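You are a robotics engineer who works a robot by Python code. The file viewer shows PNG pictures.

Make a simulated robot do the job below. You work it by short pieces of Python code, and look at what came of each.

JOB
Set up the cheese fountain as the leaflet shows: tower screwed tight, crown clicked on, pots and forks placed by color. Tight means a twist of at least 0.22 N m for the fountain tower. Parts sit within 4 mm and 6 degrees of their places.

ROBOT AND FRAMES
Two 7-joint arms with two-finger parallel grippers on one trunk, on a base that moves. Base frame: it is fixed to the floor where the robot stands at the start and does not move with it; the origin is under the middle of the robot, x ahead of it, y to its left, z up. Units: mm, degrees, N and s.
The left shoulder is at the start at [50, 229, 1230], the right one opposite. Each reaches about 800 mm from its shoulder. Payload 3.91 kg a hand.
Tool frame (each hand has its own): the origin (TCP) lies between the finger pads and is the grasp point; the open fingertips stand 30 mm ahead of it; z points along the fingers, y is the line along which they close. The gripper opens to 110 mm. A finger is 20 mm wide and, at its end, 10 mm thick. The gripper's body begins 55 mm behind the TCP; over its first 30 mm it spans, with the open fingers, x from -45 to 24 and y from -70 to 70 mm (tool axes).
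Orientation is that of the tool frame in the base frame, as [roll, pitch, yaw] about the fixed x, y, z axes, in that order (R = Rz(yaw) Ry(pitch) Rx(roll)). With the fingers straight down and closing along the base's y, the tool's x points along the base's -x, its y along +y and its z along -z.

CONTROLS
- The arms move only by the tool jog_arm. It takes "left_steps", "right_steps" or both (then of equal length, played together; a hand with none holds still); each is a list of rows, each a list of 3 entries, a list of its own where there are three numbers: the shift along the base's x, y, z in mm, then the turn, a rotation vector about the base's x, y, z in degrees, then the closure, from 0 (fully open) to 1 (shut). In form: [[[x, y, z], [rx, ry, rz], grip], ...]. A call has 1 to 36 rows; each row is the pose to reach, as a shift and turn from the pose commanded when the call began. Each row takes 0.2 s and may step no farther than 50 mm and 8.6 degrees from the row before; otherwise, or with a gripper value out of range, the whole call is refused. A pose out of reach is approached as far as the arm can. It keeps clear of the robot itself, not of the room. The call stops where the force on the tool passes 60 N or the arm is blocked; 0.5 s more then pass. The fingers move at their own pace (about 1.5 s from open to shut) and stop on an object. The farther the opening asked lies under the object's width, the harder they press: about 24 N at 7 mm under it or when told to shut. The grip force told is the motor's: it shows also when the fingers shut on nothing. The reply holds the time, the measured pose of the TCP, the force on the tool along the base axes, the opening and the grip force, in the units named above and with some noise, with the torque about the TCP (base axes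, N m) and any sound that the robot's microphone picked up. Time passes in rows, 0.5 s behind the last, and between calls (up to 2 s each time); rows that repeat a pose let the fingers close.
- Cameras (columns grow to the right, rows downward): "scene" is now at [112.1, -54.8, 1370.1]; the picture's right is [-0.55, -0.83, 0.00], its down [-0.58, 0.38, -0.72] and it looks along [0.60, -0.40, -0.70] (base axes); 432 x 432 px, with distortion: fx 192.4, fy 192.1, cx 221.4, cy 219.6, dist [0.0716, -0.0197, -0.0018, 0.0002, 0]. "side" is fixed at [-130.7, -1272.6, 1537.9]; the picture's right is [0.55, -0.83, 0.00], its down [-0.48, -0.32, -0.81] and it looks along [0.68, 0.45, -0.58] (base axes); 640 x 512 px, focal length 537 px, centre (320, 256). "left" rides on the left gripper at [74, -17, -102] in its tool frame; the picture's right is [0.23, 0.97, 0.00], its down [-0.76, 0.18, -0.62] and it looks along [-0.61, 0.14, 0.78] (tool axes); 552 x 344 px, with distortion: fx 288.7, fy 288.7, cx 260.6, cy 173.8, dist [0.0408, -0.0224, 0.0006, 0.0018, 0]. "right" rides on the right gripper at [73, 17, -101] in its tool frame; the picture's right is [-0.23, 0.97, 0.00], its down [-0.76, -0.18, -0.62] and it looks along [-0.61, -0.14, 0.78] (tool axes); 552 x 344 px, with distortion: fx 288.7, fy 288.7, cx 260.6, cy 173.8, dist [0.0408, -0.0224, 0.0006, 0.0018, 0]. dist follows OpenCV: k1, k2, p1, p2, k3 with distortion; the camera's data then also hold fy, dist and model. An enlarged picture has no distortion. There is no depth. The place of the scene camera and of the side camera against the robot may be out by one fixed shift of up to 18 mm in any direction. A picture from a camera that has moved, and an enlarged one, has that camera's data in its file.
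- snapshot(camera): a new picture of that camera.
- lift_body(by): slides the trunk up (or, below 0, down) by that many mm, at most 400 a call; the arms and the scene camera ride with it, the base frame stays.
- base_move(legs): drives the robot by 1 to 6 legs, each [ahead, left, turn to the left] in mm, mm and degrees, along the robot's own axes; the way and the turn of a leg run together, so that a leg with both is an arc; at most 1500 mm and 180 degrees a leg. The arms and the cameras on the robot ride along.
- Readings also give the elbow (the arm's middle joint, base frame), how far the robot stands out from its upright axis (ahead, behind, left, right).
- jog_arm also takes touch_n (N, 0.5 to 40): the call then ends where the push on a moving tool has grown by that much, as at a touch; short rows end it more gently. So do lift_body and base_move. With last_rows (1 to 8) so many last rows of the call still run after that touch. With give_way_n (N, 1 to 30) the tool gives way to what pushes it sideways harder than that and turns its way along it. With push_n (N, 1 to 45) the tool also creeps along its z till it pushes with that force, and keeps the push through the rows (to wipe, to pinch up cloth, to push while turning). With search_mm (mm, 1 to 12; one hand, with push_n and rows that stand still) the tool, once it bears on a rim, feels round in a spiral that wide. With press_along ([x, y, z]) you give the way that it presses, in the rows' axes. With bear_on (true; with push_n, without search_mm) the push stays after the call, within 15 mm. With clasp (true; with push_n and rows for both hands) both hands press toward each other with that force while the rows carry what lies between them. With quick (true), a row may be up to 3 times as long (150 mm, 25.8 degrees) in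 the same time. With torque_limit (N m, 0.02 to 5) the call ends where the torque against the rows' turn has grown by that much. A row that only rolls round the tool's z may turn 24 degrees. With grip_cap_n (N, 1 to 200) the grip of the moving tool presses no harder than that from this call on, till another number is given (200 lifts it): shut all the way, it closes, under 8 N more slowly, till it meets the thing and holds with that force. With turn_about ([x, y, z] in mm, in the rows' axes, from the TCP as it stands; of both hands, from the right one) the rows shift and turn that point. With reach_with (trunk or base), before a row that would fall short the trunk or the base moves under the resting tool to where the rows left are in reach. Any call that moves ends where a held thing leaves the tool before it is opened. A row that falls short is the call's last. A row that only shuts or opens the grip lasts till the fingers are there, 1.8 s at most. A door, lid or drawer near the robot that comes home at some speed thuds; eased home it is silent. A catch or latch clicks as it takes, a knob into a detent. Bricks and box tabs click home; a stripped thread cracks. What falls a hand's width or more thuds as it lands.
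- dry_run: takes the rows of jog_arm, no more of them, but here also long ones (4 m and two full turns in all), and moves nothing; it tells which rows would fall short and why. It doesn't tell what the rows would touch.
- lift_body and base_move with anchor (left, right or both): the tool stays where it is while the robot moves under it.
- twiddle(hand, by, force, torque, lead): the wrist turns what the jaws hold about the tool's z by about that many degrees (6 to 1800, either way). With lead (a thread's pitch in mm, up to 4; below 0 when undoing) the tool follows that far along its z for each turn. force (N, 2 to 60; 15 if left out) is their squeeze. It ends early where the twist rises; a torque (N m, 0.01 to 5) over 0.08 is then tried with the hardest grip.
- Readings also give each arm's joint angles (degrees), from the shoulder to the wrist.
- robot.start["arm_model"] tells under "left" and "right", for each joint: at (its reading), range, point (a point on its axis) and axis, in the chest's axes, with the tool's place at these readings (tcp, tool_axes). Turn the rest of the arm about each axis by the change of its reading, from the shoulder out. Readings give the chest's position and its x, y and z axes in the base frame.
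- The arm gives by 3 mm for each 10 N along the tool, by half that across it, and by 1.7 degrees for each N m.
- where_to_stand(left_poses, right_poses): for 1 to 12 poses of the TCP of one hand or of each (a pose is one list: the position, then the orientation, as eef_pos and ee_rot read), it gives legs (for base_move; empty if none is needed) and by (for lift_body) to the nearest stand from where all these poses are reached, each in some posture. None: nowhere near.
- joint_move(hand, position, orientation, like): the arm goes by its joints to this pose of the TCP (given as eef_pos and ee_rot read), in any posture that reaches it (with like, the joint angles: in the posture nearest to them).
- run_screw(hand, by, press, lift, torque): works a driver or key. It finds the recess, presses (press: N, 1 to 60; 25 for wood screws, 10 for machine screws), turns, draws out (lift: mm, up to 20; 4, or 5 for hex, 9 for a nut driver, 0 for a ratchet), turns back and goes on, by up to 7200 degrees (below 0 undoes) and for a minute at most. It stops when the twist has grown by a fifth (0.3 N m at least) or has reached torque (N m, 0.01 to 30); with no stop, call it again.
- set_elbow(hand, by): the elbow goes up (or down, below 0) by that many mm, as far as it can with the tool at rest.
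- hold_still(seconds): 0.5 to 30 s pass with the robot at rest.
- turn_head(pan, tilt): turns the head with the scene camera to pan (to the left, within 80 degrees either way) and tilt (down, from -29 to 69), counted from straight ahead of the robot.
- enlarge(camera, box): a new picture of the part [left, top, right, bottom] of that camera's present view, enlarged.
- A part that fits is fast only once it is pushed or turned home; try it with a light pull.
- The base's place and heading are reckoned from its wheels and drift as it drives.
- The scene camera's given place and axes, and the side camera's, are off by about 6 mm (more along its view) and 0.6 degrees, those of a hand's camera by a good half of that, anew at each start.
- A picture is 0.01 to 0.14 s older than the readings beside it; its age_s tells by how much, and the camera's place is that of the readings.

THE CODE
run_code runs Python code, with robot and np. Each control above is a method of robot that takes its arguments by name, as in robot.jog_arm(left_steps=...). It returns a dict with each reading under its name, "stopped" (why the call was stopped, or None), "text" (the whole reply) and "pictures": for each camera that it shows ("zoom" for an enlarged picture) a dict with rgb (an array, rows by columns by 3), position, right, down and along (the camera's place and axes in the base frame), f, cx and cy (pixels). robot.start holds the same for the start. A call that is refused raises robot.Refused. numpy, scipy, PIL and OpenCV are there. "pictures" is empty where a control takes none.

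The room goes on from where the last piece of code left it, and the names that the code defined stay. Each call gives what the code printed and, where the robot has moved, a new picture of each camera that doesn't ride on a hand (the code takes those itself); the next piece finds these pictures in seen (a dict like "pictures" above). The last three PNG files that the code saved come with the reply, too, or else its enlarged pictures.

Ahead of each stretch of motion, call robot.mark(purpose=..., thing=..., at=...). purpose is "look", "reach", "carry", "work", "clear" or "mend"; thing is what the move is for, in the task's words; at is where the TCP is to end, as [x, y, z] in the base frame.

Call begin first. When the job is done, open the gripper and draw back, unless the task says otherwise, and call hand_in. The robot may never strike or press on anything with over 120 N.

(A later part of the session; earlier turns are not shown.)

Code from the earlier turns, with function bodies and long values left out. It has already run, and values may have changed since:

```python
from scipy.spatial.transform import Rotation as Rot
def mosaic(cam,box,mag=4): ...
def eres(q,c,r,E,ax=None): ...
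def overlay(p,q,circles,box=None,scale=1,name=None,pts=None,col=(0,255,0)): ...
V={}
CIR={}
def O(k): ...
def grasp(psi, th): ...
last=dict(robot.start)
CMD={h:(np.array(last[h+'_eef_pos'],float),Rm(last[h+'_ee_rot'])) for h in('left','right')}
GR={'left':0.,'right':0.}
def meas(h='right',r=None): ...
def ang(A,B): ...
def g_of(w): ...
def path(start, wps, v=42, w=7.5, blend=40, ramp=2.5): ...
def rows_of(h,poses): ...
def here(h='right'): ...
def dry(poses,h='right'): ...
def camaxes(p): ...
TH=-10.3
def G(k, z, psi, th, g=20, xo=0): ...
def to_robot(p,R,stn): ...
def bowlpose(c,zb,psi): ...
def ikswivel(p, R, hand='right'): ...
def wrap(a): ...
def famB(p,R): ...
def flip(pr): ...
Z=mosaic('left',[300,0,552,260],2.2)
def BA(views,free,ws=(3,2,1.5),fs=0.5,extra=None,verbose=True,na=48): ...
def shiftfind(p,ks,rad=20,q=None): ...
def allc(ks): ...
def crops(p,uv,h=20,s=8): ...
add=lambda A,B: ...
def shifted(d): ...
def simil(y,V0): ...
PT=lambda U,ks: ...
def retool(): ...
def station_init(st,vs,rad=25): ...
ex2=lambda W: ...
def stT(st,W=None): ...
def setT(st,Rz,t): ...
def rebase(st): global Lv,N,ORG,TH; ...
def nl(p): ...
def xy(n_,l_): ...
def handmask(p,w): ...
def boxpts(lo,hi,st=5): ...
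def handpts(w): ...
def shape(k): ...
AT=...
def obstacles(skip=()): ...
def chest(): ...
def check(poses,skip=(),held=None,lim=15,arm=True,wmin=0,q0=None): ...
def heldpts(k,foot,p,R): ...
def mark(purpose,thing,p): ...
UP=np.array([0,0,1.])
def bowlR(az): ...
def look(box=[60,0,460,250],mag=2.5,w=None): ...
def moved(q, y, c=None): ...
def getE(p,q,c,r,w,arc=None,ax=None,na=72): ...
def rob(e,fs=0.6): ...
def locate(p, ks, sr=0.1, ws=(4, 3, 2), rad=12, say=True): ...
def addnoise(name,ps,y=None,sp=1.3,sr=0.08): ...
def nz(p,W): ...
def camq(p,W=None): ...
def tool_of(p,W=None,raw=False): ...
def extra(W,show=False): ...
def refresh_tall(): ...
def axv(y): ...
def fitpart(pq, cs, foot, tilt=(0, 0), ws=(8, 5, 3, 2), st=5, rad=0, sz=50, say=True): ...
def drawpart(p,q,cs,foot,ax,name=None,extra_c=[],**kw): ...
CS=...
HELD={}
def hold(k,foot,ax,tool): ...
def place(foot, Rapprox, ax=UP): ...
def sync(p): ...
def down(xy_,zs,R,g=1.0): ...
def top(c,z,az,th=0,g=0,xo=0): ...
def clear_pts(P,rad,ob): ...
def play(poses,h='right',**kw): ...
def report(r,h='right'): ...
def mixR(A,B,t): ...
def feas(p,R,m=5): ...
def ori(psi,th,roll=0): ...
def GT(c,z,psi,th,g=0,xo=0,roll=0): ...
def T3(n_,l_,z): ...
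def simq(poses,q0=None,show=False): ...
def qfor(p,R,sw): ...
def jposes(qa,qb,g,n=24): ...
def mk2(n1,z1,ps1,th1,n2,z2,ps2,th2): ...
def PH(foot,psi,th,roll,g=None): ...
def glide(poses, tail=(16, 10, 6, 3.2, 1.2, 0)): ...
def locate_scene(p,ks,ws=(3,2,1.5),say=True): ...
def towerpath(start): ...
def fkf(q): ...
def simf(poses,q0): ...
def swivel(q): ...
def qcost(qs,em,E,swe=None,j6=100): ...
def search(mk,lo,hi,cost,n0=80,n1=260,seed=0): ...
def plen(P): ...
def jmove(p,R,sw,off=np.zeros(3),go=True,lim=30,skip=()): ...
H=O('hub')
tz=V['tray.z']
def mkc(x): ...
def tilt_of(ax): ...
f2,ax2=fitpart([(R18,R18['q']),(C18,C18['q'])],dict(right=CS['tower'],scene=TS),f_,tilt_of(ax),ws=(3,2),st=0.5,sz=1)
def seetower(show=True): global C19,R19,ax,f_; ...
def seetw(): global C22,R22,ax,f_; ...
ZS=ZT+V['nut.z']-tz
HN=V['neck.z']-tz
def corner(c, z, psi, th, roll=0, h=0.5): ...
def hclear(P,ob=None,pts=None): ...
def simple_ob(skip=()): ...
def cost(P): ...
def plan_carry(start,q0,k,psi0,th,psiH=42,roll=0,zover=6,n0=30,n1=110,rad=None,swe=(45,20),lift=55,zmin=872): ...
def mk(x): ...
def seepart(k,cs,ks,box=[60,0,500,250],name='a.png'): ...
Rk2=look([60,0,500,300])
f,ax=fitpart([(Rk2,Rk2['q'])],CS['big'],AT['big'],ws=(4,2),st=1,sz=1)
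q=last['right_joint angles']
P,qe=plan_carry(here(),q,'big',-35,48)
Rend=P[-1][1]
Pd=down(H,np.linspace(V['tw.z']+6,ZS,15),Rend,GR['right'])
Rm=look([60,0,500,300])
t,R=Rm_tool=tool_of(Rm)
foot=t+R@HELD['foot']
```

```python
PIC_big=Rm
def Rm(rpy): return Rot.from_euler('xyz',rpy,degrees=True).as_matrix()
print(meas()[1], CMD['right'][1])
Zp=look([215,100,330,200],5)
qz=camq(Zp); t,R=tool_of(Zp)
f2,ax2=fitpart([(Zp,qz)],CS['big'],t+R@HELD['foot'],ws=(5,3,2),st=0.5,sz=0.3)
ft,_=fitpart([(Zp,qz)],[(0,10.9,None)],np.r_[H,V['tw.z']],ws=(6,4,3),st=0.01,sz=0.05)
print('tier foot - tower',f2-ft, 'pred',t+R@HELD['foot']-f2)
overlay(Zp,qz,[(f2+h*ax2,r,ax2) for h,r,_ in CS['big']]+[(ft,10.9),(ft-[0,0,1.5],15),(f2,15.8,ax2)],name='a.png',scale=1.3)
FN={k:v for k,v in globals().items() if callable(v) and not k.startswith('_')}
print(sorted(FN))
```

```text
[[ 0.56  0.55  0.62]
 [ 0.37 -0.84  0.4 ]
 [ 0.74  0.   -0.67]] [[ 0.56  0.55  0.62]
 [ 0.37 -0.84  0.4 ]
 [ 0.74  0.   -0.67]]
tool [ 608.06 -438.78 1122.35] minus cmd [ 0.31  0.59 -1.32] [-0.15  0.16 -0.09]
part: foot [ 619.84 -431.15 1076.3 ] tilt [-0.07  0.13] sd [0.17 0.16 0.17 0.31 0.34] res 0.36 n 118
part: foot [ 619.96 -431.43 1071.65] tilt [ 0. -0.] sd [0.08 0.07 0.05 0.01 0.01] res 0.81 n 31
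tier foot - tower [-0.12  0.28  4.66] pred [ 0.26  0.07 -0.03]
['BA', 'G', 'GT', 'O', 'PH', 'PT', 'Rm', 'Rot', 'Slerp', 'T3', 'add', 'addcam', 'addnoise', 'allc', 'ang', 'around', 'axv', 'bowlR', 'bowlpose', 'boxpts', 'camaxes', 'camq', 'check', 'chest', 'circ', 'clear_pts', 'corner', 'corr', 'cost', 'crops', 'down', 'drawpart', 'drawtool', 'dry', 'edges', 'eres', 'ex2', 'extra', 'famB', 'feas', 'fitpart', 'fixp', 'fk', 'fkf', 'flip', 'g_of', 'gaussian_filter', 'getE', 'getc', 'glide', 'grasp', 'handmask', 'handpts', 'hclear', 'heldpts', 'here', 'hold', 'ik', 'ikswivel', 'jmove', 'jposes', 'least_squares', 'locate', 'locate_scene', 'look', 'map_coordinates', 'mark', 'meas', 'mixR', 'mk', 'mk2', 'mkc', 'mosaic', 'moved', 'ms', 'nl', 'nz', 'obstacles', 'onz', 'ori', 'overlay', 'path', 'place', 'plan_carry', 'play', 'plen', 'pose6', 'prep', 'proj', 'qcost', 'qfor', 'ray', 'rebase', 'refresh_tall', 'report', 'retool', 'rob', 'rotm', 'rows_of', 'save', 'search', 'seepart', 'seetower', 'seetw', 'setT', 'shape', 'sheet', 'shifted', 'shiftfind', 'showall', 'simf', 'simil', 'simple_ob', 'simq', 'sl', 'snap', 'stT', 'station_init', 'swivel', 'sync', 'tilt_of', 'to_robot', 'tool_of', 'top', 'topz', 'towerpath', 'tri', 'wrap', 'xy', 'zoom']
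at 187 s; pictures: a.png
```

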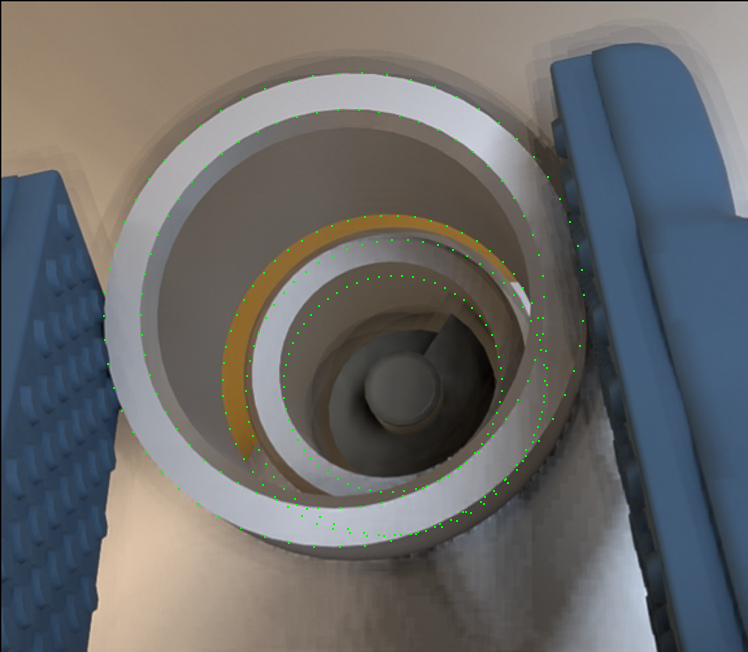

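```python
a=R[:,2].copy(); a[2]=0; a/=np.linalg.norm(a)
ft,_=fitpart([(Zp,qz)],[(0,10.9,None)],np.r_[H,V['tw.z']]+1.4*a,ws=(8,5,3),st=0.01,sz=3)
ft,_=fitpart([(Zp,qz)],[(0,10.9,None),(0,13.7,None)],ft,ws=(5,3),st=0.01,sz=3)
print('tier foot - tower',f2-ft, ft[:2]-H)
overlay(Zp,qz,[(f2+h*ax2,r,ax2) for h,r,_ in CS['big']]+[(ft,10.9),(ft,13.7),(ft-[0,0,1.5],15),(f2,15.8,ax2)],name='a.png',scale=1.3)
print(meas()[0]-CMD['right'][0])
```

```text
part: foot [ 621.12 -430.51 1071.62] tilt [ 0. -0.] sd [0.06 0.09 0.4  0.01 0.01] res 0.09 n 72
part: foot [ 621.1  -430.52 1071.73] tilt [ 0. -0.] sd [0.05 0.07 0.29 0.01 0.01] res 0.13 n 127
tier foot - tower [-1.26 -0.63  4.58] [1.2  1.01]
[-1.05  0.67  0.83]
at 187 s; pictures: a.png
```

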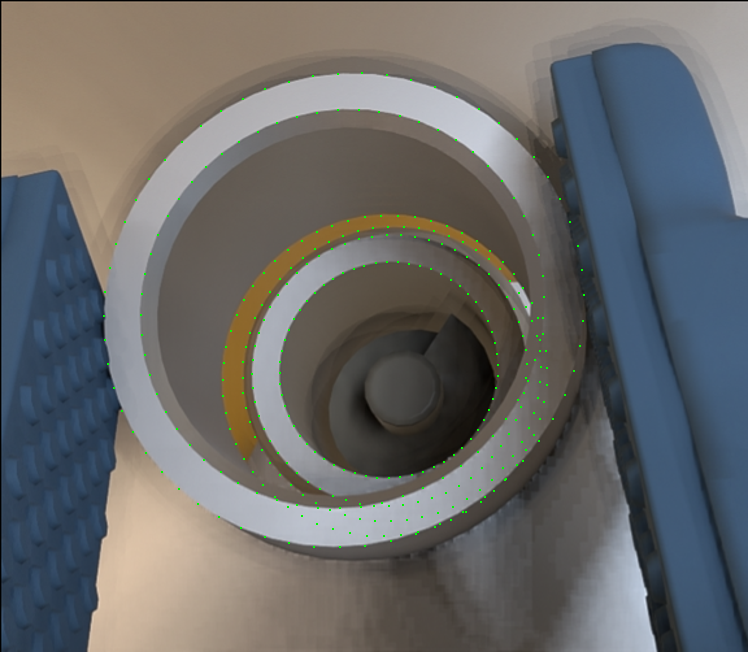

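```python
Hc=H+np.array([1.0,0.5]); Rc=CMD['right'][1]; g=GR['right']; zt=V['tw.z']
zs=[zt+4,zt+1,zt-3]+list(np.linspace(zt-10,ZS+6,14))+[ZS+3,ZS+1,ZS-1,ZS-3]
Pd=[(*place([*(Hc+(H-Hc)*min(0.7,max(0,(zt-z)/170))),z],Rc),g) for z in zs]
r=play(Pd,touch_n=4)
t,R=meas(); print('foot',t+R@HELD['foot'])
Pq=look([60,0,500,300]); t,R=tool_of(Pq); print('foot',t+R@HELD['foot'])
drawpart(Pq,camq(Pq),CS['big'],t+R@HELD['foot'],R@HELD['ax'],'a.png',allc(['b2','hG','hR','rR','hB','hY','tw']))
```

```text
t 195.3 stop: stopped in row 21 (right hand): the force on the tool changed by as much as was asked; the commanded pose now lies on the row's line, as far along as the tool got | eef_pos=[606.6, -438.4, 950.4] ee_rot=[179.8, -47.7, 33.2] wrist_force=[-0.6, -0.1, 0.5] ft_torque=[0.02, -0.05, 0.01] width=39.2 grip_force=22.6 joint angles=[31.0, 29.4, -39.5, 103.7, 5.2, -78.3, -127.7] elbow=[463.1, -803.3, 1000.2] chest z 1230.2 
  off by [-1.45  0.82  3.9 ] 0.2
foot [ 618.69 -430.71  904.34]
tool [ 606.54 -437.58  950.97] minus cmd [-0.06  0.82  0.57] [0.07 0.06 0.01]
foot [ 618.58 -429.83  904.9 ]
at 195 s; pictures: scene, side, a.png
```

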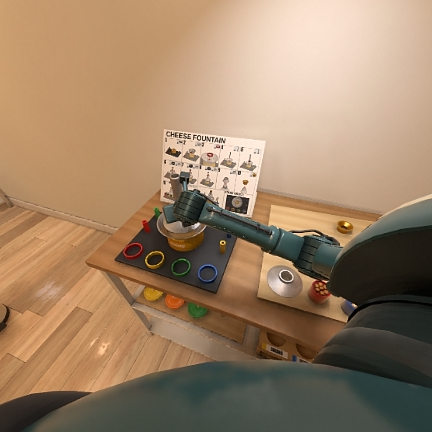

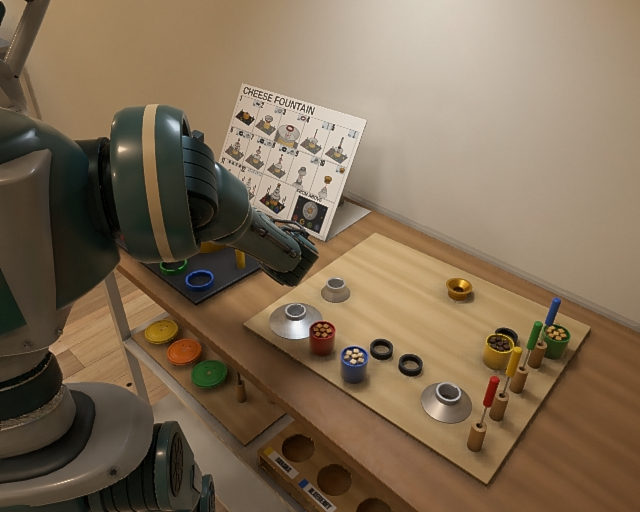

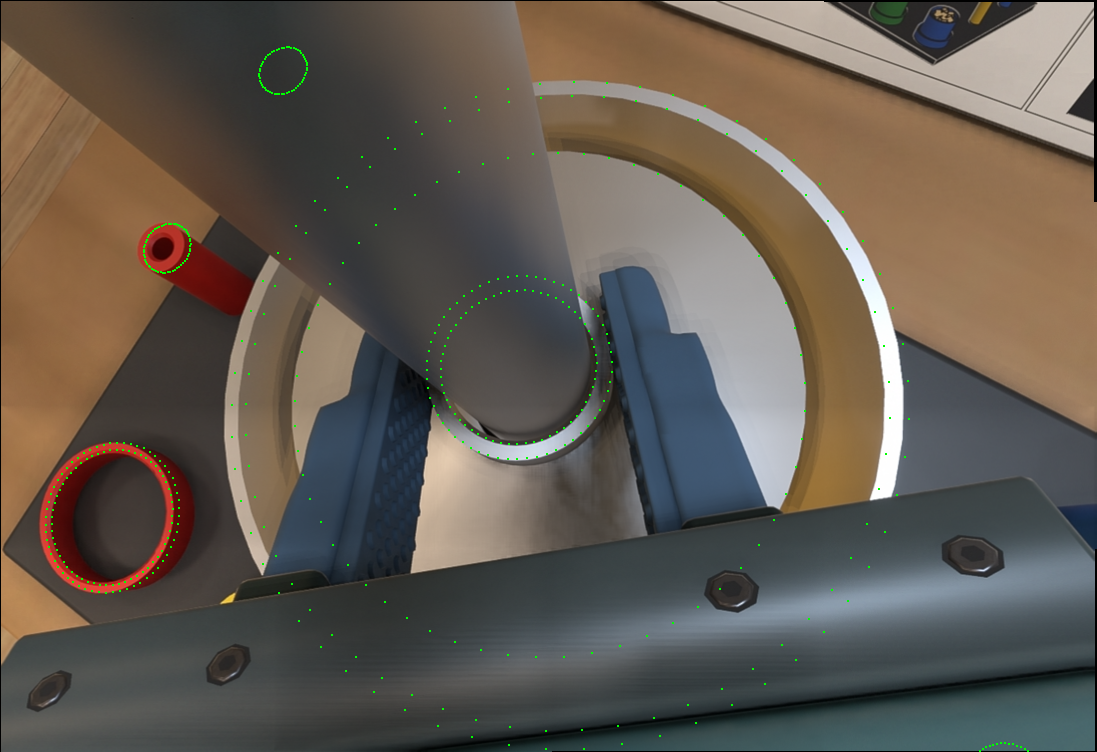

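```python
locate(Pq,['b2','hR','rR'],0.08,rad=10); t,R=Pq['tool']; print('foot',t+R@HELD['foot'],H, 'loc-cmd',t-CMD['right'][0])
AT['big']=np.array([*H,ZS])
def handclear(p,R,w,skip=(),ob=None):
    ob=ob or obstacles(skip); out={}
    for nm,v in handpts(w).items():
        for k,d in clear_pts(v@R.T+p,0,ob).items():
            if k!='table' and d<out.get(k,(1e9,))[0]: out[k]=(round(float(d),1),nm)
    return sorted(out.items(),key=lambda x:x[1][0])[:2]
for th in (36,40,44,48):
    p,R=corner(H,ZS+HN+1.5,42,th); print(th,handclear(p,R,56,('big',)),[ (k,v) for k,v in handclear(p,R,100,('big',))])
for k in('sp1','sp2','sp3'):
    for psi in range(-130,31,10):
        p,R=corner(k,tz+1.5,psi,44); c=handclear(p,R,54,(k,))
        if c[0][1][0]>2: print(k,psi,c,feas(p,R))
```

```text
located: off [ 0.72 -1.31 -1.09 -0.05 -0.05  0.02] sd [0.15 0.11 0.12 0.04 0.05 0.04] res 0.15 n 277 tool [ 607.26 -438.89  949.88]
foot [ 619.33 -431.18  903.82] [ 619.9  -431.54] loc-cmd [ 0.66 -0.49 -0.52]
36 [('tower', (7.3, 'rail')), ('bowl', (31.8, 'fing'))] [('tower', (7.3, 'rail')), ('bowl', (31.8, 'fing'))]
40 [('tower', (13.3, 'fing')), ('bowl', (31.8, 'fing'))] [('tower', (13.4, 'rail')), ('bowl', (31.8, 'fing'))]
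44 [('tower', (13.3, 'fing')), ('bowl', (31.8, 'fing'))] [('tower', (19.4, 'rail')), ('bowl', (31.8, 'fing'))]
48 [('tower', (13.3, 'fing')), ('bowl', (31.8, 'fing'))] [('tower', (22.5, 'cam')), ('bowl', (31.8, 'fing'))]
sp1 -130 [('sp2', (8.8, 'fing')), ('pB', (16.5, 'fing'))] d 469 sw 95..130 at 95: [ -21.   68.   -4.   87.   70. -108.    2.] ez 1114
sp1 -120 [('pB', (13.5, 'fing')), ('sp2', (14.9, 'fing'))] d 453 sw 95..130 at 95: [ -22.   68.   -5.   92.   64. -108.   -3.] ez 1114
sp1 -110 [('pR', (10.2, 'rail')), ('pB', (12.9, 'fing'))] d 434 sw -20..130 at 95: [ -24.   68.   -5.   97.   58. -108.   -7.] ez 1114
sp1 -100 [('pR', (6.9, 'rail')), ('pB', (10.5, 'fing'))] d 416 sw -20..130 at 95: [ -27.   67.   -4.  102.   51. -107.  -12.] ez 1114
sp2 -130 [('sp1', (7.9, 'fing')), ('small', (28.9, 'fing'))] d 477 sw -20..130 at 95: [ -36.   64.   13.   85.   64. -108.   -8.] ez 1114
sp2 -120 [('sp1', (12.8, 'fing')), ('small', (34.2, 'fing'))] d 458 sw -20..130 at 95: [ -38.   64.   14.   90.   57. -107.  -12.] ez 1114
sp2 -110 [('sp1', (16.6, 'fing')), ('pB', (26.3, 'rail'))] d 439 sw -20..125 at 90: [ -39.   59.   16.   96.   47. -109.  -20.] ez 1099
sp2 -100 [('pB', (13.1, 'rail')), ('sp1', (20.5, 'fing'))] d 419 sw -20..120 at 10: [  -4.    7.   51.  101.  -37. -109.  -90.] ez 924
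sp2 -90 [('pB', (6.9, 'rail')), ('sp1', (25.2, 'fing'))] d 399 sw -20..115 at 25: [ -16.   11.   43.  106.  -26. -109.  -86.] ez 936
sp2 -80 [('pB', (3.0, 'bump')), ('sp1', (25.2, 'fing'))] d 380 sw -20..110 at 50: [ -32.   24.   32.  111.   -7. -108.  -73.] ez 983
sp2 10 [('sp1', (3.6, 'fing')), ('pB', (6.9, 'rail'))] d 358 sw -20..60 at 50: [-39.  -8.  67. 116.  49. -50. 156.] ez 985
sp3 -130 [('pY', (11.0, 'fing')), ('pG', (17.4, 'fing'))] none
sp3 -120 [('pY', (5.0, 'fing')), ('pG', (19.4, 'fing'))] none
at 195 s; pictures: none, as the robot has not moved
```

```python
for k,ths in (('sp1',(38,)),('sp2',(38,)),('sp3',(10,20,28,38))):
  for th in ths:
    for psi in range(-130,31,10):
        p,R=corner(k,tz+1.5,psi,th); c=handclear(p,R,54,(k,))
        if c[0][1][0]>2: 
            f_=feas(p,R)
            if f_!='none': print(k,th,psi,c,f_)
```

```text
sp1 38 -130 [('sp2', (7.3, 'fing')), ('pB', (15.3, 'fing'))] d 452 sw 90..125 at 90: [ -31.   64.   10.   92.   66. -107.    0.] ez 1106
sp1 38 -120 [('pB', (12.7, 'fing')), ('sp2', (13.4, 'fing'))] d 437 sw -20..125 at 85: [ -31.   60.   11.   96.   56. -110.   -7.] ez 1091
sp1 38 -110 [('pB', (12.1, 'fing')), ('pR', (15.0, 'rail'))] d 420 sw -20..125 at 85: [ -32.   60.   11.  101.   51. -110.  -13.] ez 1090
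sp1 38 -100 [('pB', (9.6, 'fing')), ('pR', (13.9, 'rail'))] d 403 sw -20..125 at 85: [ -34.   59.   11.  105.   44. -109.  -20.] ez 1089
sp1 38 -90 [('pR', (6.4, 'bump')), ('pB', (9.7, 'fing'))] d 386 sw -20..125 at 80: [ -36.   54.   13.  109.   34. -110.  -30.] ez 1073
sp1 38 -80 [('pR', (6.4, 'bump')), ('pB', (8.4, 'fing'))] d 369 sw -20..120 at 75: [ -37.   48.   16.  113.   24. -109.  -42.] ez 1057
sp1 38 -70 [('pB', (4.8, 'fing')), ('pR', (6.4, 'bump'))] d 353 sw -20..115 at 50: [ -32.   26.   25.  117.   -2. -108.  -72.] ez 987
sp1 38 -30 [('sp2', (2.5, 'fing')), ('pB', (6.3, 'fing'))] d 310 sw 10..85 at 50: [ -43.    9.   35.  127.   -5.  -75. -114.] ez 996
sp1 38 0 [('sp2', (3.6, 'fing')), ('pB', (6.4, 'bump'))] d 315 sw 15..80 at 50: [ -43.   -3.   50.  126.   20.  -56. -165.] ez 994
sp1 38 10 [('sp2', (3.3, 'fing')), ('pB', (6.4, 'bump'))] d 324 sw -20..75 at 35: [-31. -11.  63. 124.  33. -62. 164.] ez 961
sp1 38 20 [('sp2', (2.8, 'fing')), ('pB', (6.4, 'bump'))] d 336 sw -20..55 at 50: [-41.  -3.  59. 121.  45. -57. 160.] ez 989
sp1 38 30 [('sp2', (3.3, 'fing')), ('pB', (5.6, 'fing'))] d 350 sw -20..80 at 50: [-40.  -2.  62. 118.  54. -61. 146.] ez 987
sp2 38 -130 [('sp1', (10.3, 'fing')), ('small', (27.0, 'fing'))] d 462 sw -20..115 at 85: [ -39.   56.   25.   89.   56. -109.  -12.] ez 1092
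sp2 38 -120 [('sp1', (15.8, 'fing')), ('small', (32.3, 'fing'))] d 445 sw -20..110 at 85: [ -41.   55.   25.   94.   50. -108.  -18.] ez 1091
sp2 38 -110 [('sp1', (20.0, 'fing')), ('pB', (26.7, 'rail'))] d 427 sw -20..110 at 80: [ -40.   51.   26.   99.   40. -110.  -27.] ez 1075
sp2 38 -100 [('pB', (15.9, 'rail')), ('sp1', (24.1, 'fing'))] d 409 sw -20..105 at 80: [ -43.   49.   26.  103.   34. -108.  -34.] ez 1074
sp2 38 -90 [('pB', (13.9, 'rail')), ('sp1', (28.8, 'fing'))] d 391 sw -20..105 at 65: [ -38.   36.   31.  108.   16. -110.  -53.] ez 1027
sp2 38 -80 [('pB', (6.9, 'bump')), ('sp1', (28.8, 'fing'))] d 375 sw -20..100 at 50: [ -33.   23.   36.  112.   -0. -106.  -75.] ez 986
sp2 38 -70 [('pB', (6.4, 'bump')), ('small', (23.4, 'fing'))] d 359 sw -20..95 at 50: [ -35.   20.   38.  116.   -3. -100.  -84.] ez 986
sp2 38 -60 [('pB', (6.4, 'bump')), ('small', (19.2, 'fing'))] d 346 sw -20..90 at 50: [-38.  16.  39. 118.  -4. -92. -93.] ez 987
sp2 38 -50 [('pB', (6.4, 'bump')), ('sp1', (15.8, 'fing'))] d 336 sw -20..85 at 50: [ -40.   11.   42.  121.   -4.  -84. -104.] ez 989
sp2 38 -40 [('pB', (6.4, 'bump')), ('sp1', (10.3, 'fing'))] d 330 sw -5..85 at 50: [ -41.    7.   45.  122.   -2.  -75. -116.] ez 990
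sp2 38 -30 [('sp1', (4.8, 'fing')), ('pB', (6.4, 'bump'))] d 327 sw -20..80 at 50: [ -42.    2.   49.  123.    3.  -67. -130.] ez 991
sp2 38 -20 [('sp1', (3.3, 'fing')), ('pB', (6.4, 'bump'))] d 329 sw -20..80 at 50: [ -42.   -1.   53.  122.   11.  -61. -146.] ez 990
sp2 38 -10 [('sp1', (2.8, 'fing')), ('pB', (6.4, 'bump'))] d 334 sw -20..80 at 50: [ -41.   -3.   58.  121.   22.  -57. -163.] ez 989
sp2 38 0 [('sp1', (3.3, 'fing')), ('pB', (6.4, 'bump'))] d 343 sw -20..75 at 35: [-29.  -9.  71. 119.  33. -63. 166.] ez 956
sp2 38 10 [('sp1', (3.6, 'fing')), ('pB', (11.6, 'bump'))] d 355 sw -20..55 at 50: [-40.  -4.  66. 116.  45. -57. 162.] ez 987
sp3 10 -130 [('pY', (5.7, 'fing')), ('pG', (11.0, 'fing'))] d 592 sw -20..130 at 50: [ -6.  59.  40.  37.  38. -88. -60.] ez 1081
sp3 10 -40 [('pY', (6.8, 'fing')), ('fB', (8.1, 'rail'))] d 560 sw 5..115 at 50: [ -20.   51.   52.   55.   40.  -80. -145.] ez 1054
sp3 20 -130 [('pY', (6.6, 'fing')), ('pG', (13.4, 'fing'))] d 605 sw -20..130 at 50: [ 11.  62.  24.  24.  30. -88. -59.] ez 1097
sp3 20 -30 [('pY', (5.6, 'fing')), ('fB', (12.1, 'rail'))] d 528 sw 20..100 at 50: [ -25.   43.   56.   68.   35.  -73. -150.] ez 1032
sp3 20 -20 [('fB', (2.5, 'rail')), ('pY', (11.8, 'fing'))] d 528 sw -20..100 at 50: [ -26.   43.   57.   68.   39.  -71. -162.] ez 1032
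sp3 28 -20 [('pY', (4.6, 'fing')), ('fB', (13.6, 'rail'))] d 507 sw -20..95 at 50: [ -29.   38.   58.   75.   34.  -65. -159.] ez 1019
sp3 28 -10 [('fB', (3.5, 'rail')), ('pY', (9.1, 'fing'))] d 511 sw -20..95 at 65: [ -39.   42.   54.   74.   48.  -57. -165.] ez 1053
at 195 s; pictures: none, as the robot has not moved
```

```python
Sd=mosaic('side',[295,305,435,395],6); Sd['st']='S0'
qs_=camq(Sd)
overlay(Sd,qs_,allc(['pR','pB','sp1','sp2'])+[(np.r_[O('pB'),tz+52],23.9)],name='a.png',scale=1.2)
```

```text
at 195 s; pictures: a.png
```

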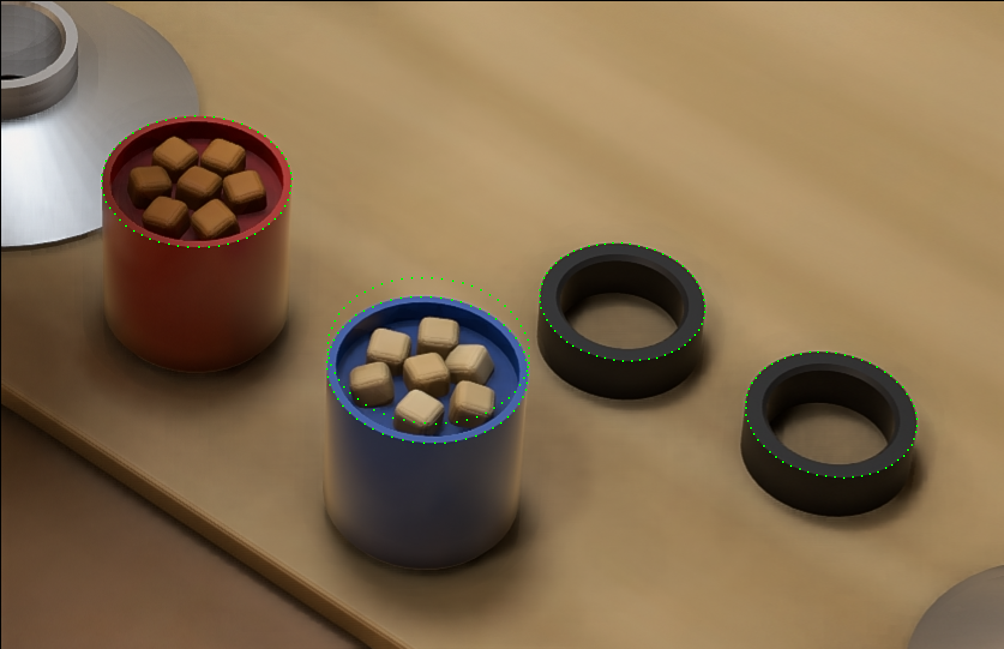

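```python
def plan_back(start,q0,pre,wopen,wend,back=62,n0=30,n1=100,swe=(50,15),lo=None,hi=None,up=0):
    p0,R0,g0=start; go,ge=g_of(wopen),g_of(wend); p1=p0-back*R0[:,2]+up*UP
    psi0=np.degrees(np.arctan2(R0[1,2],R0[0,2]))-TH; th0=np.degrees(np.arccos(-R0[2,2])); th1=np.degrees(np.arccos(-pre[1][2,2]))
    ob=simple_ob()
    def mk(x): return path((p0,R0,go),[(p1,R0,go),(T3(x[0],x[1],x[2]),ori(x[3],(2*th0+th1)/3),ge),(T3(x[4],x[5],x[6]),ori(x[7],(th0+2*th1)/3),ge),(pre[0]+UP*45,pre[1],ge),(pre[0],pre[1],ge)],v=42,w=7,blend=[22,120,120,40,0],ramp=2.5)
    l1=nl(pre[0])[1]; z1=p1[2]
    lo=lo or [600,-560,min(z1-20,1000),-10,620,max(l1+40,-800),930,-50]; hi=hi or [720,-430,z1+70,45,820,max(l1+160,-620) if l1<-700 else -600,1060,30]
    def cost(P): return qcost(*simf(P,q0),swe=swe,j6=106)+plen(P)+max(0,22-hclear(P[4:-3],ob))*0.7
    x=search(mk,lo,hi,cost,n0,n1); P=[(p0,R0,go)]+glide(mk(x),(9,4,1,0)); qs,em,E=simf(P,q0); print('back',len(P),qs[-1].round(0),'sw',swivel(qs[-1]).round(),qs.min(0).round(0),qs.max(0).round(0),round(em,1)); return P,qs[-1]
k='sp2'; psi0,th0=-45,37
pg,Rg=corner(k,tz+1.8,psi0,th0)
sync(Pq)
P,qe=plan_back(here(),last['right_joint angles'],(pg+UP*28,Rg),56,56)
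check(P); dry(P)
check([(pg+UP*d,Rg,g_of(56)) for d in (28,14,0)],q0=qe,skip=(k,))
```

```text
search 17.1 [ 705. -435. 1038.   22.  782. -777.  948.  -12.]
back 25 [-51.  20.  42. 126.   6. -84. -98.] sw 65.0 [ -52.   20.  -39.  104.    5. -106. -128.] [ 31.  55.  46. 133.  17. -78. -98.] 1.3
clear: fing-big 2.1@0.0, fing-tower 12.6@0.0, cam-tower 13.8@0.0
joints end [-50.  19.  42. 126.   5. -84. -99.] min [ -51.   19.  -39.  104.    5. -106. -128.] max [ 31.  54.  47. 133.  16. -78. -99.] err 0.2
25 rows: every row is in reach
clear: fing-table 1.8@0.8, bump-pB 8.2@0.8, fing-sp1 13.9@0.8, fing-small 14.9@0.8
joints end [-49.  19.  38. 122.   3. -80. -97.] min [-51.  19.  38. 122.   3. -84. -98.] max [-49.  20.  42. 126.   6. -80. -97.] err 0.1
at 195 s; pictures: scene, side
```

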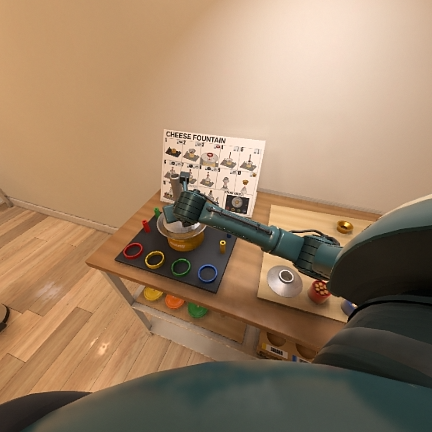

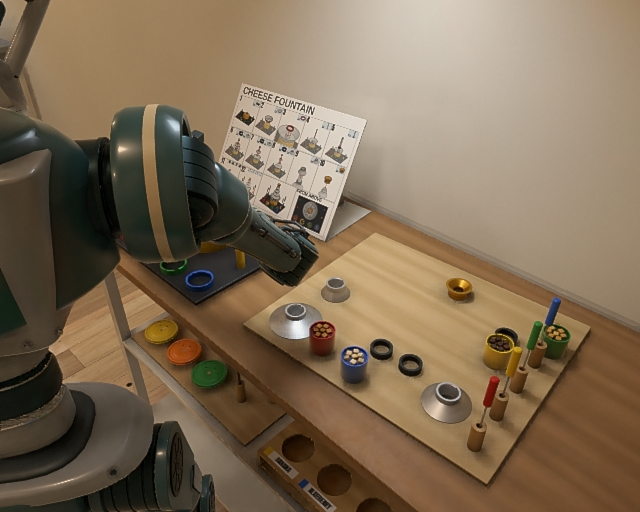

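```python
def plan_reach(start,q0,pre,wend,n0=30,n1=100,swe=(50,12),lo=None,hi=None,over=45,j6=106):
    p1,R0,go=start; ge=g_of(wend)
    th0=np.degrees(np.arccos(-R0[2,2])); th1=np.degrees(np.arccos(-pre[1][2,2])); ob=simple_ob()
    def mk(x): return path(start,[(T3(x[0],x[1],x[2]),ori(x[3],(2*th0+th1)/3),ge),(T3(x[4],x[5],x[6]),ori(x[7],(th0+2*th1)/3),ge),(pre[0]+UP*over,pre[1],ge),(pre[0],pre[1],ge)],v=42,w=7,blend=[120,120,40,0],ramp=2.5)
    l1=nl(pre[0])[1]; z1=p1[2]
    lo=lo or [600,-560,min(z1-20,1000),-10,620,max(l1+40,-800),930,-50]; hi=hi or [720,-450,z1+70,45,820,max(l1+160,-620) if l1<-700 else -600,1060,30]
    def cost(P): return qcost(*simf(P,q0),swe=swe,j6=j6)+plen(P)+max(0,25-hclear(P[1:-3],ob))*0.7
    x=search(mk,lo,hi,cost,n0,n1); P=glide(mk(x),(9,4,1,0)); qs,em,E=simf(P,q0); print('reach',len(P),qs[-1].round(0),'sw',swivel(qs[-1]).round(),qs.min(0).round(0),qs.max(0).round(0),round(em,1)); return P,qs[-1]
def plan_clear(start,wopen,back=62,up=0):
    p0,R0,_=start; go=g_of(wopen); return [(p0,R0,go)]+path((p0,R0,go),[(p0-back*R0[:,2]+up*UP,R0,go)],v=30,ramp=2)
Pc=plan_clear(here(),56); q1=simf(Pc,last['right_joint angles'])[0][-1]
P,qe=plan_reach(Pc[-1],q1,(pg+UP*28,Rg),56)
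check(Pc+P); t_=dry(Pc+P)
if 'every row' in t_:
    mark('clear','large tier',Pc[-1][0]); r=play(Pc)
    mark('reach','first spacer',pg); r=play(P)
    Pk,fk_=seepart(k,CS[k],['sp1','small','pY','sp3','crown'])
```

```text
search 16.0 [ 696. -454. 1050.   27.  811. -766.  961.  -10.]
reach 22 [ -49.   18.   42.  126.    5.  -84. -101.] sw 62.0 [ -50.   18.  -37.  118.    5. -104. -127.] [  30.   56.   47.  132.   21.  -84. -101.] 1.3
clear: fing-big 2.1@0.0, fing-tower 12.6@0.0, cam-tower 13.8@0.0
joints end [ -48.   17.   43.  126.    4.  -84. -101.] min [ -49.   17.  -39.  104.    4. -104. -128.] max [  31.   56.   47.  132.   20.  -78. -101.] err 0.2
28 rows: every row is in reach
t 197.2 stop: None | eef_pos=[568.8, -463.7, 994.9] ee_rot=[179.8, -47.7, 33.1] wrist_force=[-0.6, 0.2, -0.3] ft_torque=[-0.02, 0.03, 0.0] width=56.3 grip_force=0.1 joint angles=[30.4, 31.7, -38.7, 117.1, 6.5, -89.7, -126.4] elbow=[467.1, -814.7, 1004.3] chest z 1230.2 
t 202.1 stop: None | eef_pos=[520.9, -1014.3, 870.9] ee_rot=[179.7, -37.2, -53.7] wrist_force=[-0.2, -0.4, 0.1] ft_torque=[-0.02, -0.03, 0.03] width=56.3 grip_force=0.2 joint angles=[-49.1, 17.3, 42.4, 126.7, 4.3, -84.5, -100.7] elbow=[177.0, -1032.9, 1026.4] chest z 1230.1 
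tool [  520.81 -1016.01   868.9 ] minus cmd [-0.63 -0.93  0.24] [-0.36  0.09  0.14]
located: off [0.94 0.88 1.18 0.02 0.01 0.  ] sd [0.12 0.09 0.16 0.07 0.08 0.06] res 0.15 n 109 tool [  521.76 -1015.14   870.08]
located-read [ 0.86 -0.84 -0.82] located-cmd [ 0.32 -0.05  1.42] [-0.34  0.1   0.14]
part: foot [  527.13 -1022.72   808.95] tilt [ 0. -0.] sd [0.04 0.04 0.16 0.05 0.05] res 0.1 n 144
sp2 moved [0.06 0.1  0.06]
at 202 s; pictures: scene, side, a.png
```

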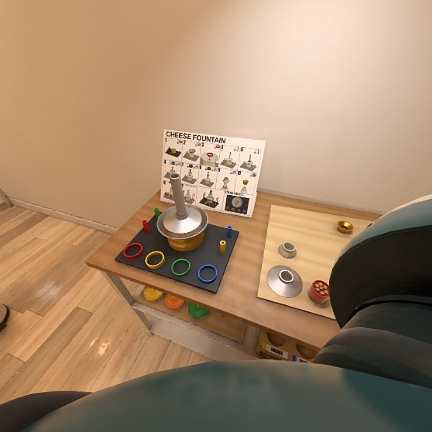

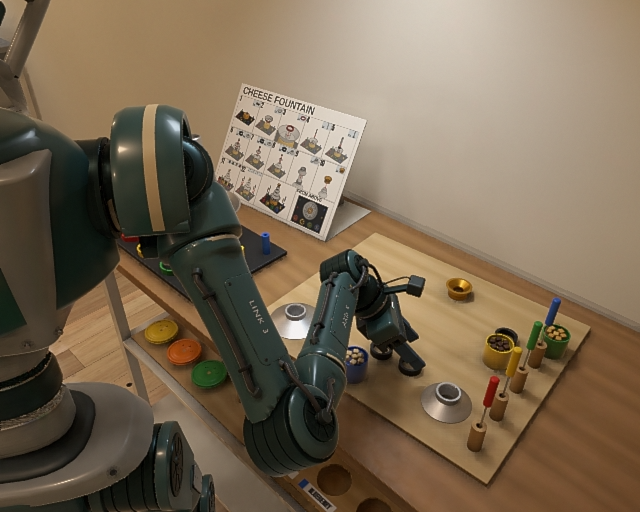

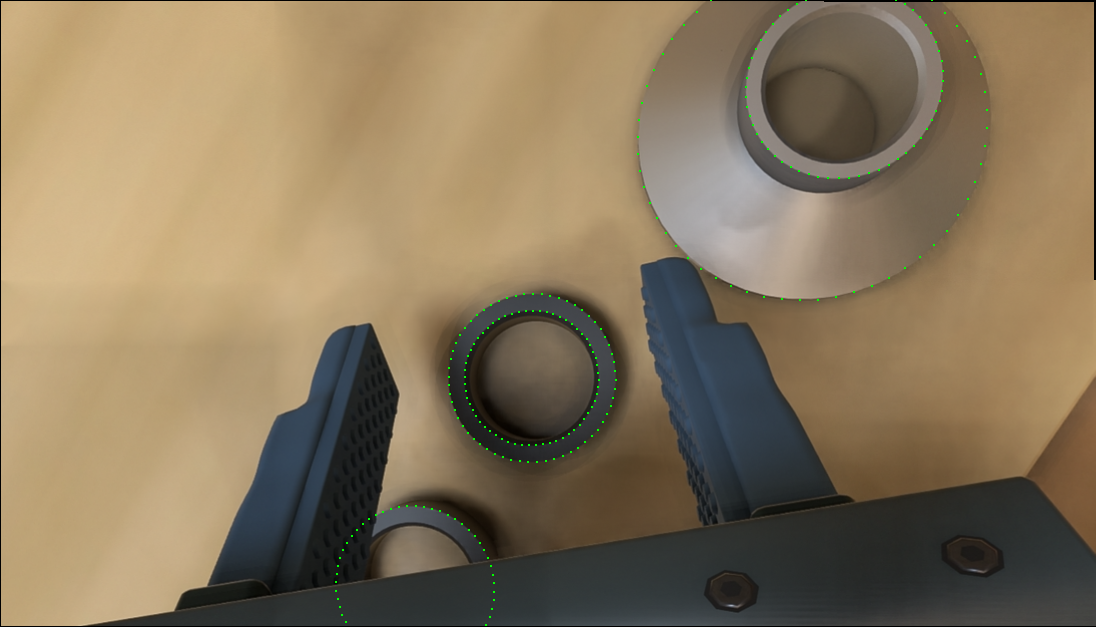

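```python
def grab(k,pt,Rg,wc,ks,ds=(22,12,5,1.5,0),**kw):
    g0=GR['right']; P=[(pt+UP*d,Rg,g0) for d in ds]+[(pt,Rg,g_of(wc))]
    r=play(P,**kw)
    p=look([60,0,500,300]); locate(p,ks,0.08,rad=10); print('located-cmd',p['tool'][0]-CMD['right'][0])
    f,ax=fitpart([(p,p['q'])],CS[k],AT[k],ws=(4,2),st=1,sz=1); print(k,'moved',f-AT[k])
    drawpart(p,p['q'],CS[k],f,ax,'a.png'); return p,f,ax
Pg,f,ax=grab(k,pg+[-0.1,0,-0.5],Rg,32,['sp1','small','pY','sp3','crown'])
hold(k,f,UP,Pg['tool']); print(HELD['foot'])
P,qe=plan_carry(here(),last['right_joint angles'],k,psi0,th0,psiH=42)
check(P,held=HELD['pts'],wmin=42); dry(P)
Pd=down(H,np.linspace(V['tw.z']+6,ZS+HN,15),P[-1][1],GR['right']); check(Pd,q0=qe,wmin=42)
```

```text
t 203.9 stop: None | eef_pos=[521.3, -1015.2, 841.6] ee_rot=[179.8, -37.2, -53.7] wrist_force=[-0.3, -0.1, 0.1] ft_torque=[0.01, -0.02, -0.01] width=40.8 grip_force=20.3 joint angles=[-47.3, 15.8, 39.4, 122.1, 0.9, -80.2, -100.1] elbow=[174.3, -1024.6, 1018.0] chest z 1230.4 
tool [  522.16 -1015.7    841.44] minus cmd [ 0.82 -0.61  1.27] [-0.26  0.03  0.14]
located: off [-0.12  0.8   0.5   0.03 -0.01 -0.  ] sd [0.15 0.15 0.35 0.08 0.08 0.08] res 0.4 n 66 tool [  522.04 -1014.9    841.94]
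located-cmd [0.7  0.19 1.77]
part: foot [  527.36 -1022.17   810.26] tilt [ 0.15 -0.18] sd [0.19 0.17 0.23 0.85 0.82] res 0.1 n 120
sp2 moved [0.29 0.65 1.37]
[-11.96  -0.08  30.69]
search 18.4 [ 814. -596.  943.   26.  731.   55.]
carry 26 [  56.   29.  -37.  103.   30. -104. -133.] sw 46.0 [ -49.   16.  -37.  103.    2. -106. -146.] [  57.   62.   45.  133.   47.  -80. -101.] 1.3
clear: held-table 7.8@0.0, held-tower 9.5@0.99, fing-table 9.6@0.0, fing-tower 11.0@0.99
joints end [  56.   29.  -37.  103.   30. -104. -133.] min [ -49.   16.  -37.  103.    2. -106. -147.] max [  57.   62.   45.  133.   47.  -80. -101.] err 0.2
26 rows: every row is in reach
clear: fing-big 2.2@0.93, fing-tower 6.2@0.13, rail-tower 8.4@0.67
joints end [  40.   31.  -43.   99.   20.  -85. -129.] min [  40.   29.  -43.   99.   20. -104. -133.] max [  56.   31.  -37.  104.   30.  -85. -129.] err 0.2
at 204 s; pictures: scene, side, a.png
```

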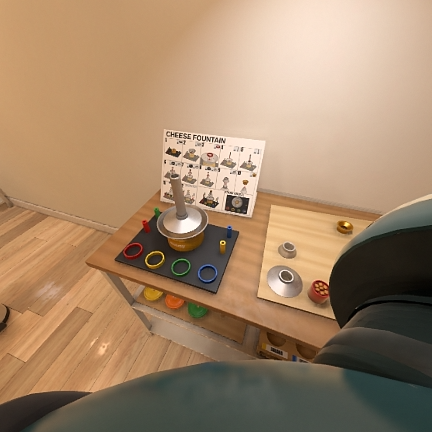

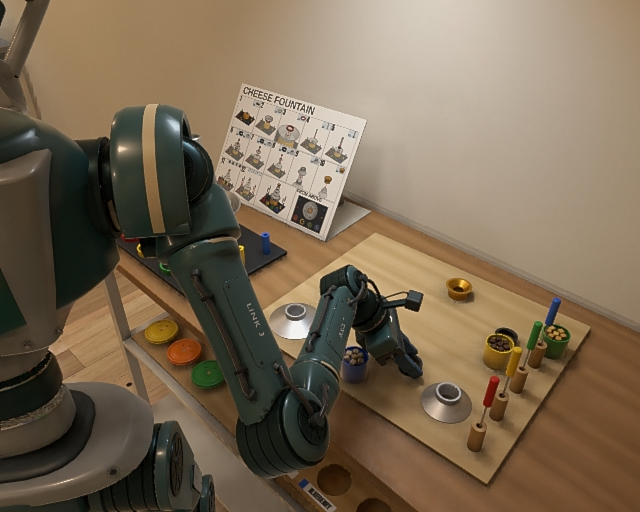

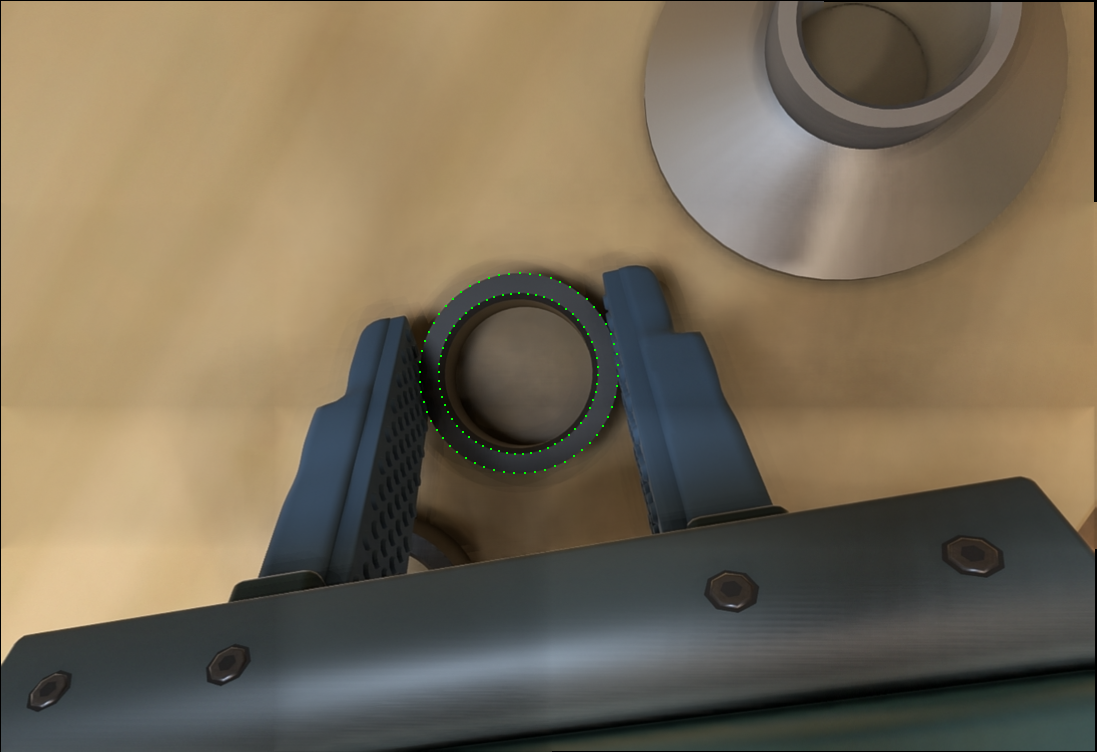

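```python
def overtower(k,box=[200,80,345,215],name='a.png'):
    p=look(box,4); q=camq(p); t,R=tool_of(p)
    ax0=R@HELD['ax']
    f2,ax2=fitpart([(p,q)],CS[k],t+R@HELD['foot'],tilt=tilt_of(ax0),ws=(5,3,2),st=1,sz=0.3)
    best=None
    for dx in(-1.5,0,1.5):
        for dy in(-1.5,0,1.5):
            c=np.r_[H+[dx,dy],V['tw.z']]
            try: ft,_=fitpart([(p,q)],[(0,10.9,None),(0,13.7,None)],c,ws=(6,4,3),st=0.01,sz=1,say=False)
            except Exception: continue
            e=np.concatenate([eres(q,ft,r,getE(p,q,ft,r,2.5,None,UP),UP) for r in(10.9,13.7)]); s=(np.abs(e)<0.5).sum()
            if best is None or s>best[0]: best=(s,ft)
    ft=best[1]; cf=CMD['right'][0]+CMD['right'][1]@HELD['foot']
    print('inliers',best[0],'part-tower',(f2-ft).round(2),'cmd part-tower',(cf-np.r_[H,V['tw.z']]).round(2),'slip',(f2-t-R@HELD['foot']).round(2),'read-cmd',(meas()[0]-CMD['right'][0]).round(2))
    overlay(p,q,[(f2+h*ax2,r,ax2) for h,r,_ in CS[k]]+[(ft,10.9),(ft,13.7),(f2,15.8,ax2)],name=name,scale=1.3)
    return f2-ft
mark('carry','first spacer',place([*H,ZS+HN],P[-1][1])[0])
r=play(P)
d_=overtower(k)
```

```text
t 209.5 stop: None | eef_pos=[611.5, -436.7, 1110.3] ee_rot=[-179.9, -37.4, 33.0] wrist_force=[0.4, -0.6, -0.6] ft_torque=[0.01, 0.0, -0.02] width=40.8 grip_force=20.1 joint angles=[57.7, 30.8, -39.7, 103.6, 32.0, -103.5, -130.7] elbow=[526.3, -752.4, 1098.8] chest z 1230.8 
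tool [ 612.13 -437.1  1110.07] minus cmd [-0.22 -0.65  0.75] [ 0.14 -0.06 -0.05]
part: foot [ 619.74 -432.12 1078.45] tilt [0.17 0.09] sd [0.15 0.16 0.15 0.72 0.76] res 0.32 n 117
inliers 141 part-tower [-0.2  -0.45  7.18] cmd part-tower [0. 0. 6.] slip [ 0.02 -0.01  0.03] read-cmd [-0.84 -0.25  0.97]
at 209 s; pictures: scene, side, a.png
```

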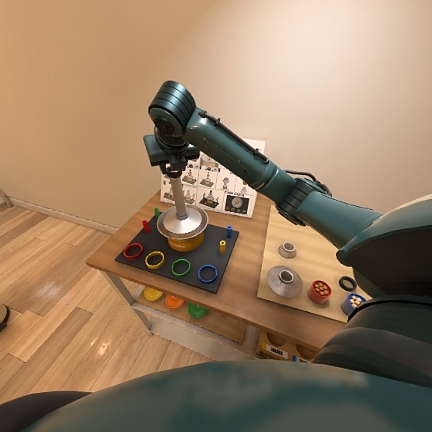

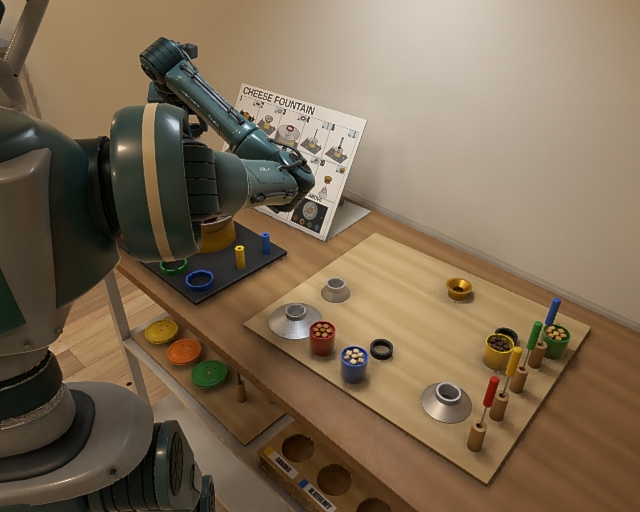

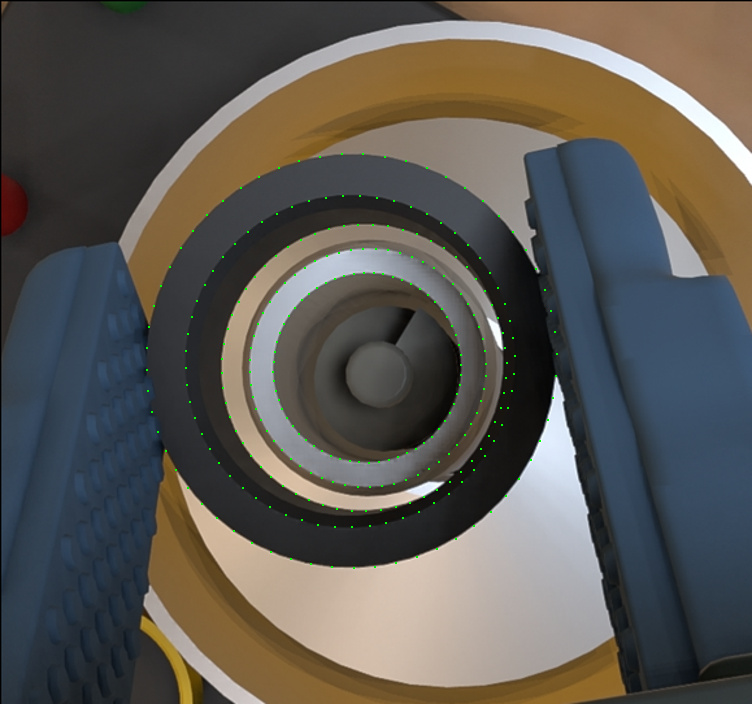

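```python
def slide(k,zf,d_,frac=0.7,touch=4):
    Hc=H-frac*d_[:2]; Rc=CMD['right'][1]; g=GR['right']; zt=V['tw.z']; n=max(2,int((zt-16-zf)/12))
    zs=[zt+4,zt+1,zt-3]+list(np.linspace(zt-10,zf+6,n))+[zf+3,zf+1,zf-1,zf-3.5]
    Pd=[(*place([*(Hc+(H-Hc)*min(0.7,max(0,(zt-z)/170))),z],Rc),g) for z in zs]
    r=play(Pd,touch_n=touch)
    t,R=meas(); print('foot read',t+R@HELD['foot'],'want',zf)
    p=look([60,0,500,300]); locate(p,['b2','hR','rR','hG'],0.08,rad=10); t,R=p['tool']; print('foot seen',t+R@HELD['foot'],H)
    drawpart(p,p['q'],CS[k],t+R@HELD['foot'],R@HELD['ax'],'a.png',allc(['b2','hG','hR','rR']))
    return p
Pq=slide(k,ZS+HN,d_)
```

```text
t 216.8 stop: stopped in row 17 (right hand): the force on the tool changed by as much as was asked; the commanded pose now lies on the row's line, as far along as the tool got | eef_pos=[612.8, -435.8, 963.4] ee_rot=[-179.9, -37.4, 33.0] wrist_force=[0.3, -0.3, 0.4] ft_torque=[0.03, -0.04, -0.02] width=40.8 grip_force=20.1 joint angles=[42.9, 33.1, -46.7, 99.5, 22.4, -84.4, -125.8] elbow=[497.8, -794.6, 1046.0] chest z 1230.8 
  off by [0.42 0.56 4.02] 0.32
foot read [ 620.39 -430.71  931.76] want 931.2026203553679
tool [ 612.08 -436.44  963.98] minus cmd [-0.72 -0.64  0.58] [-0.18  0.06  0.01]
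located: off [-0.04  0.38  0.    0.01  0.01  0.01] sd [0.19 0.16 0.23 0.07 0.08 0.08] res 0.21 n 62 tool [ 612.04 -436.05  963.98]
foot seen [ 619.6  -431.05  932.31] [ 619.9  -431.54]
at 217 s; pictures: scene, side, a.png
```

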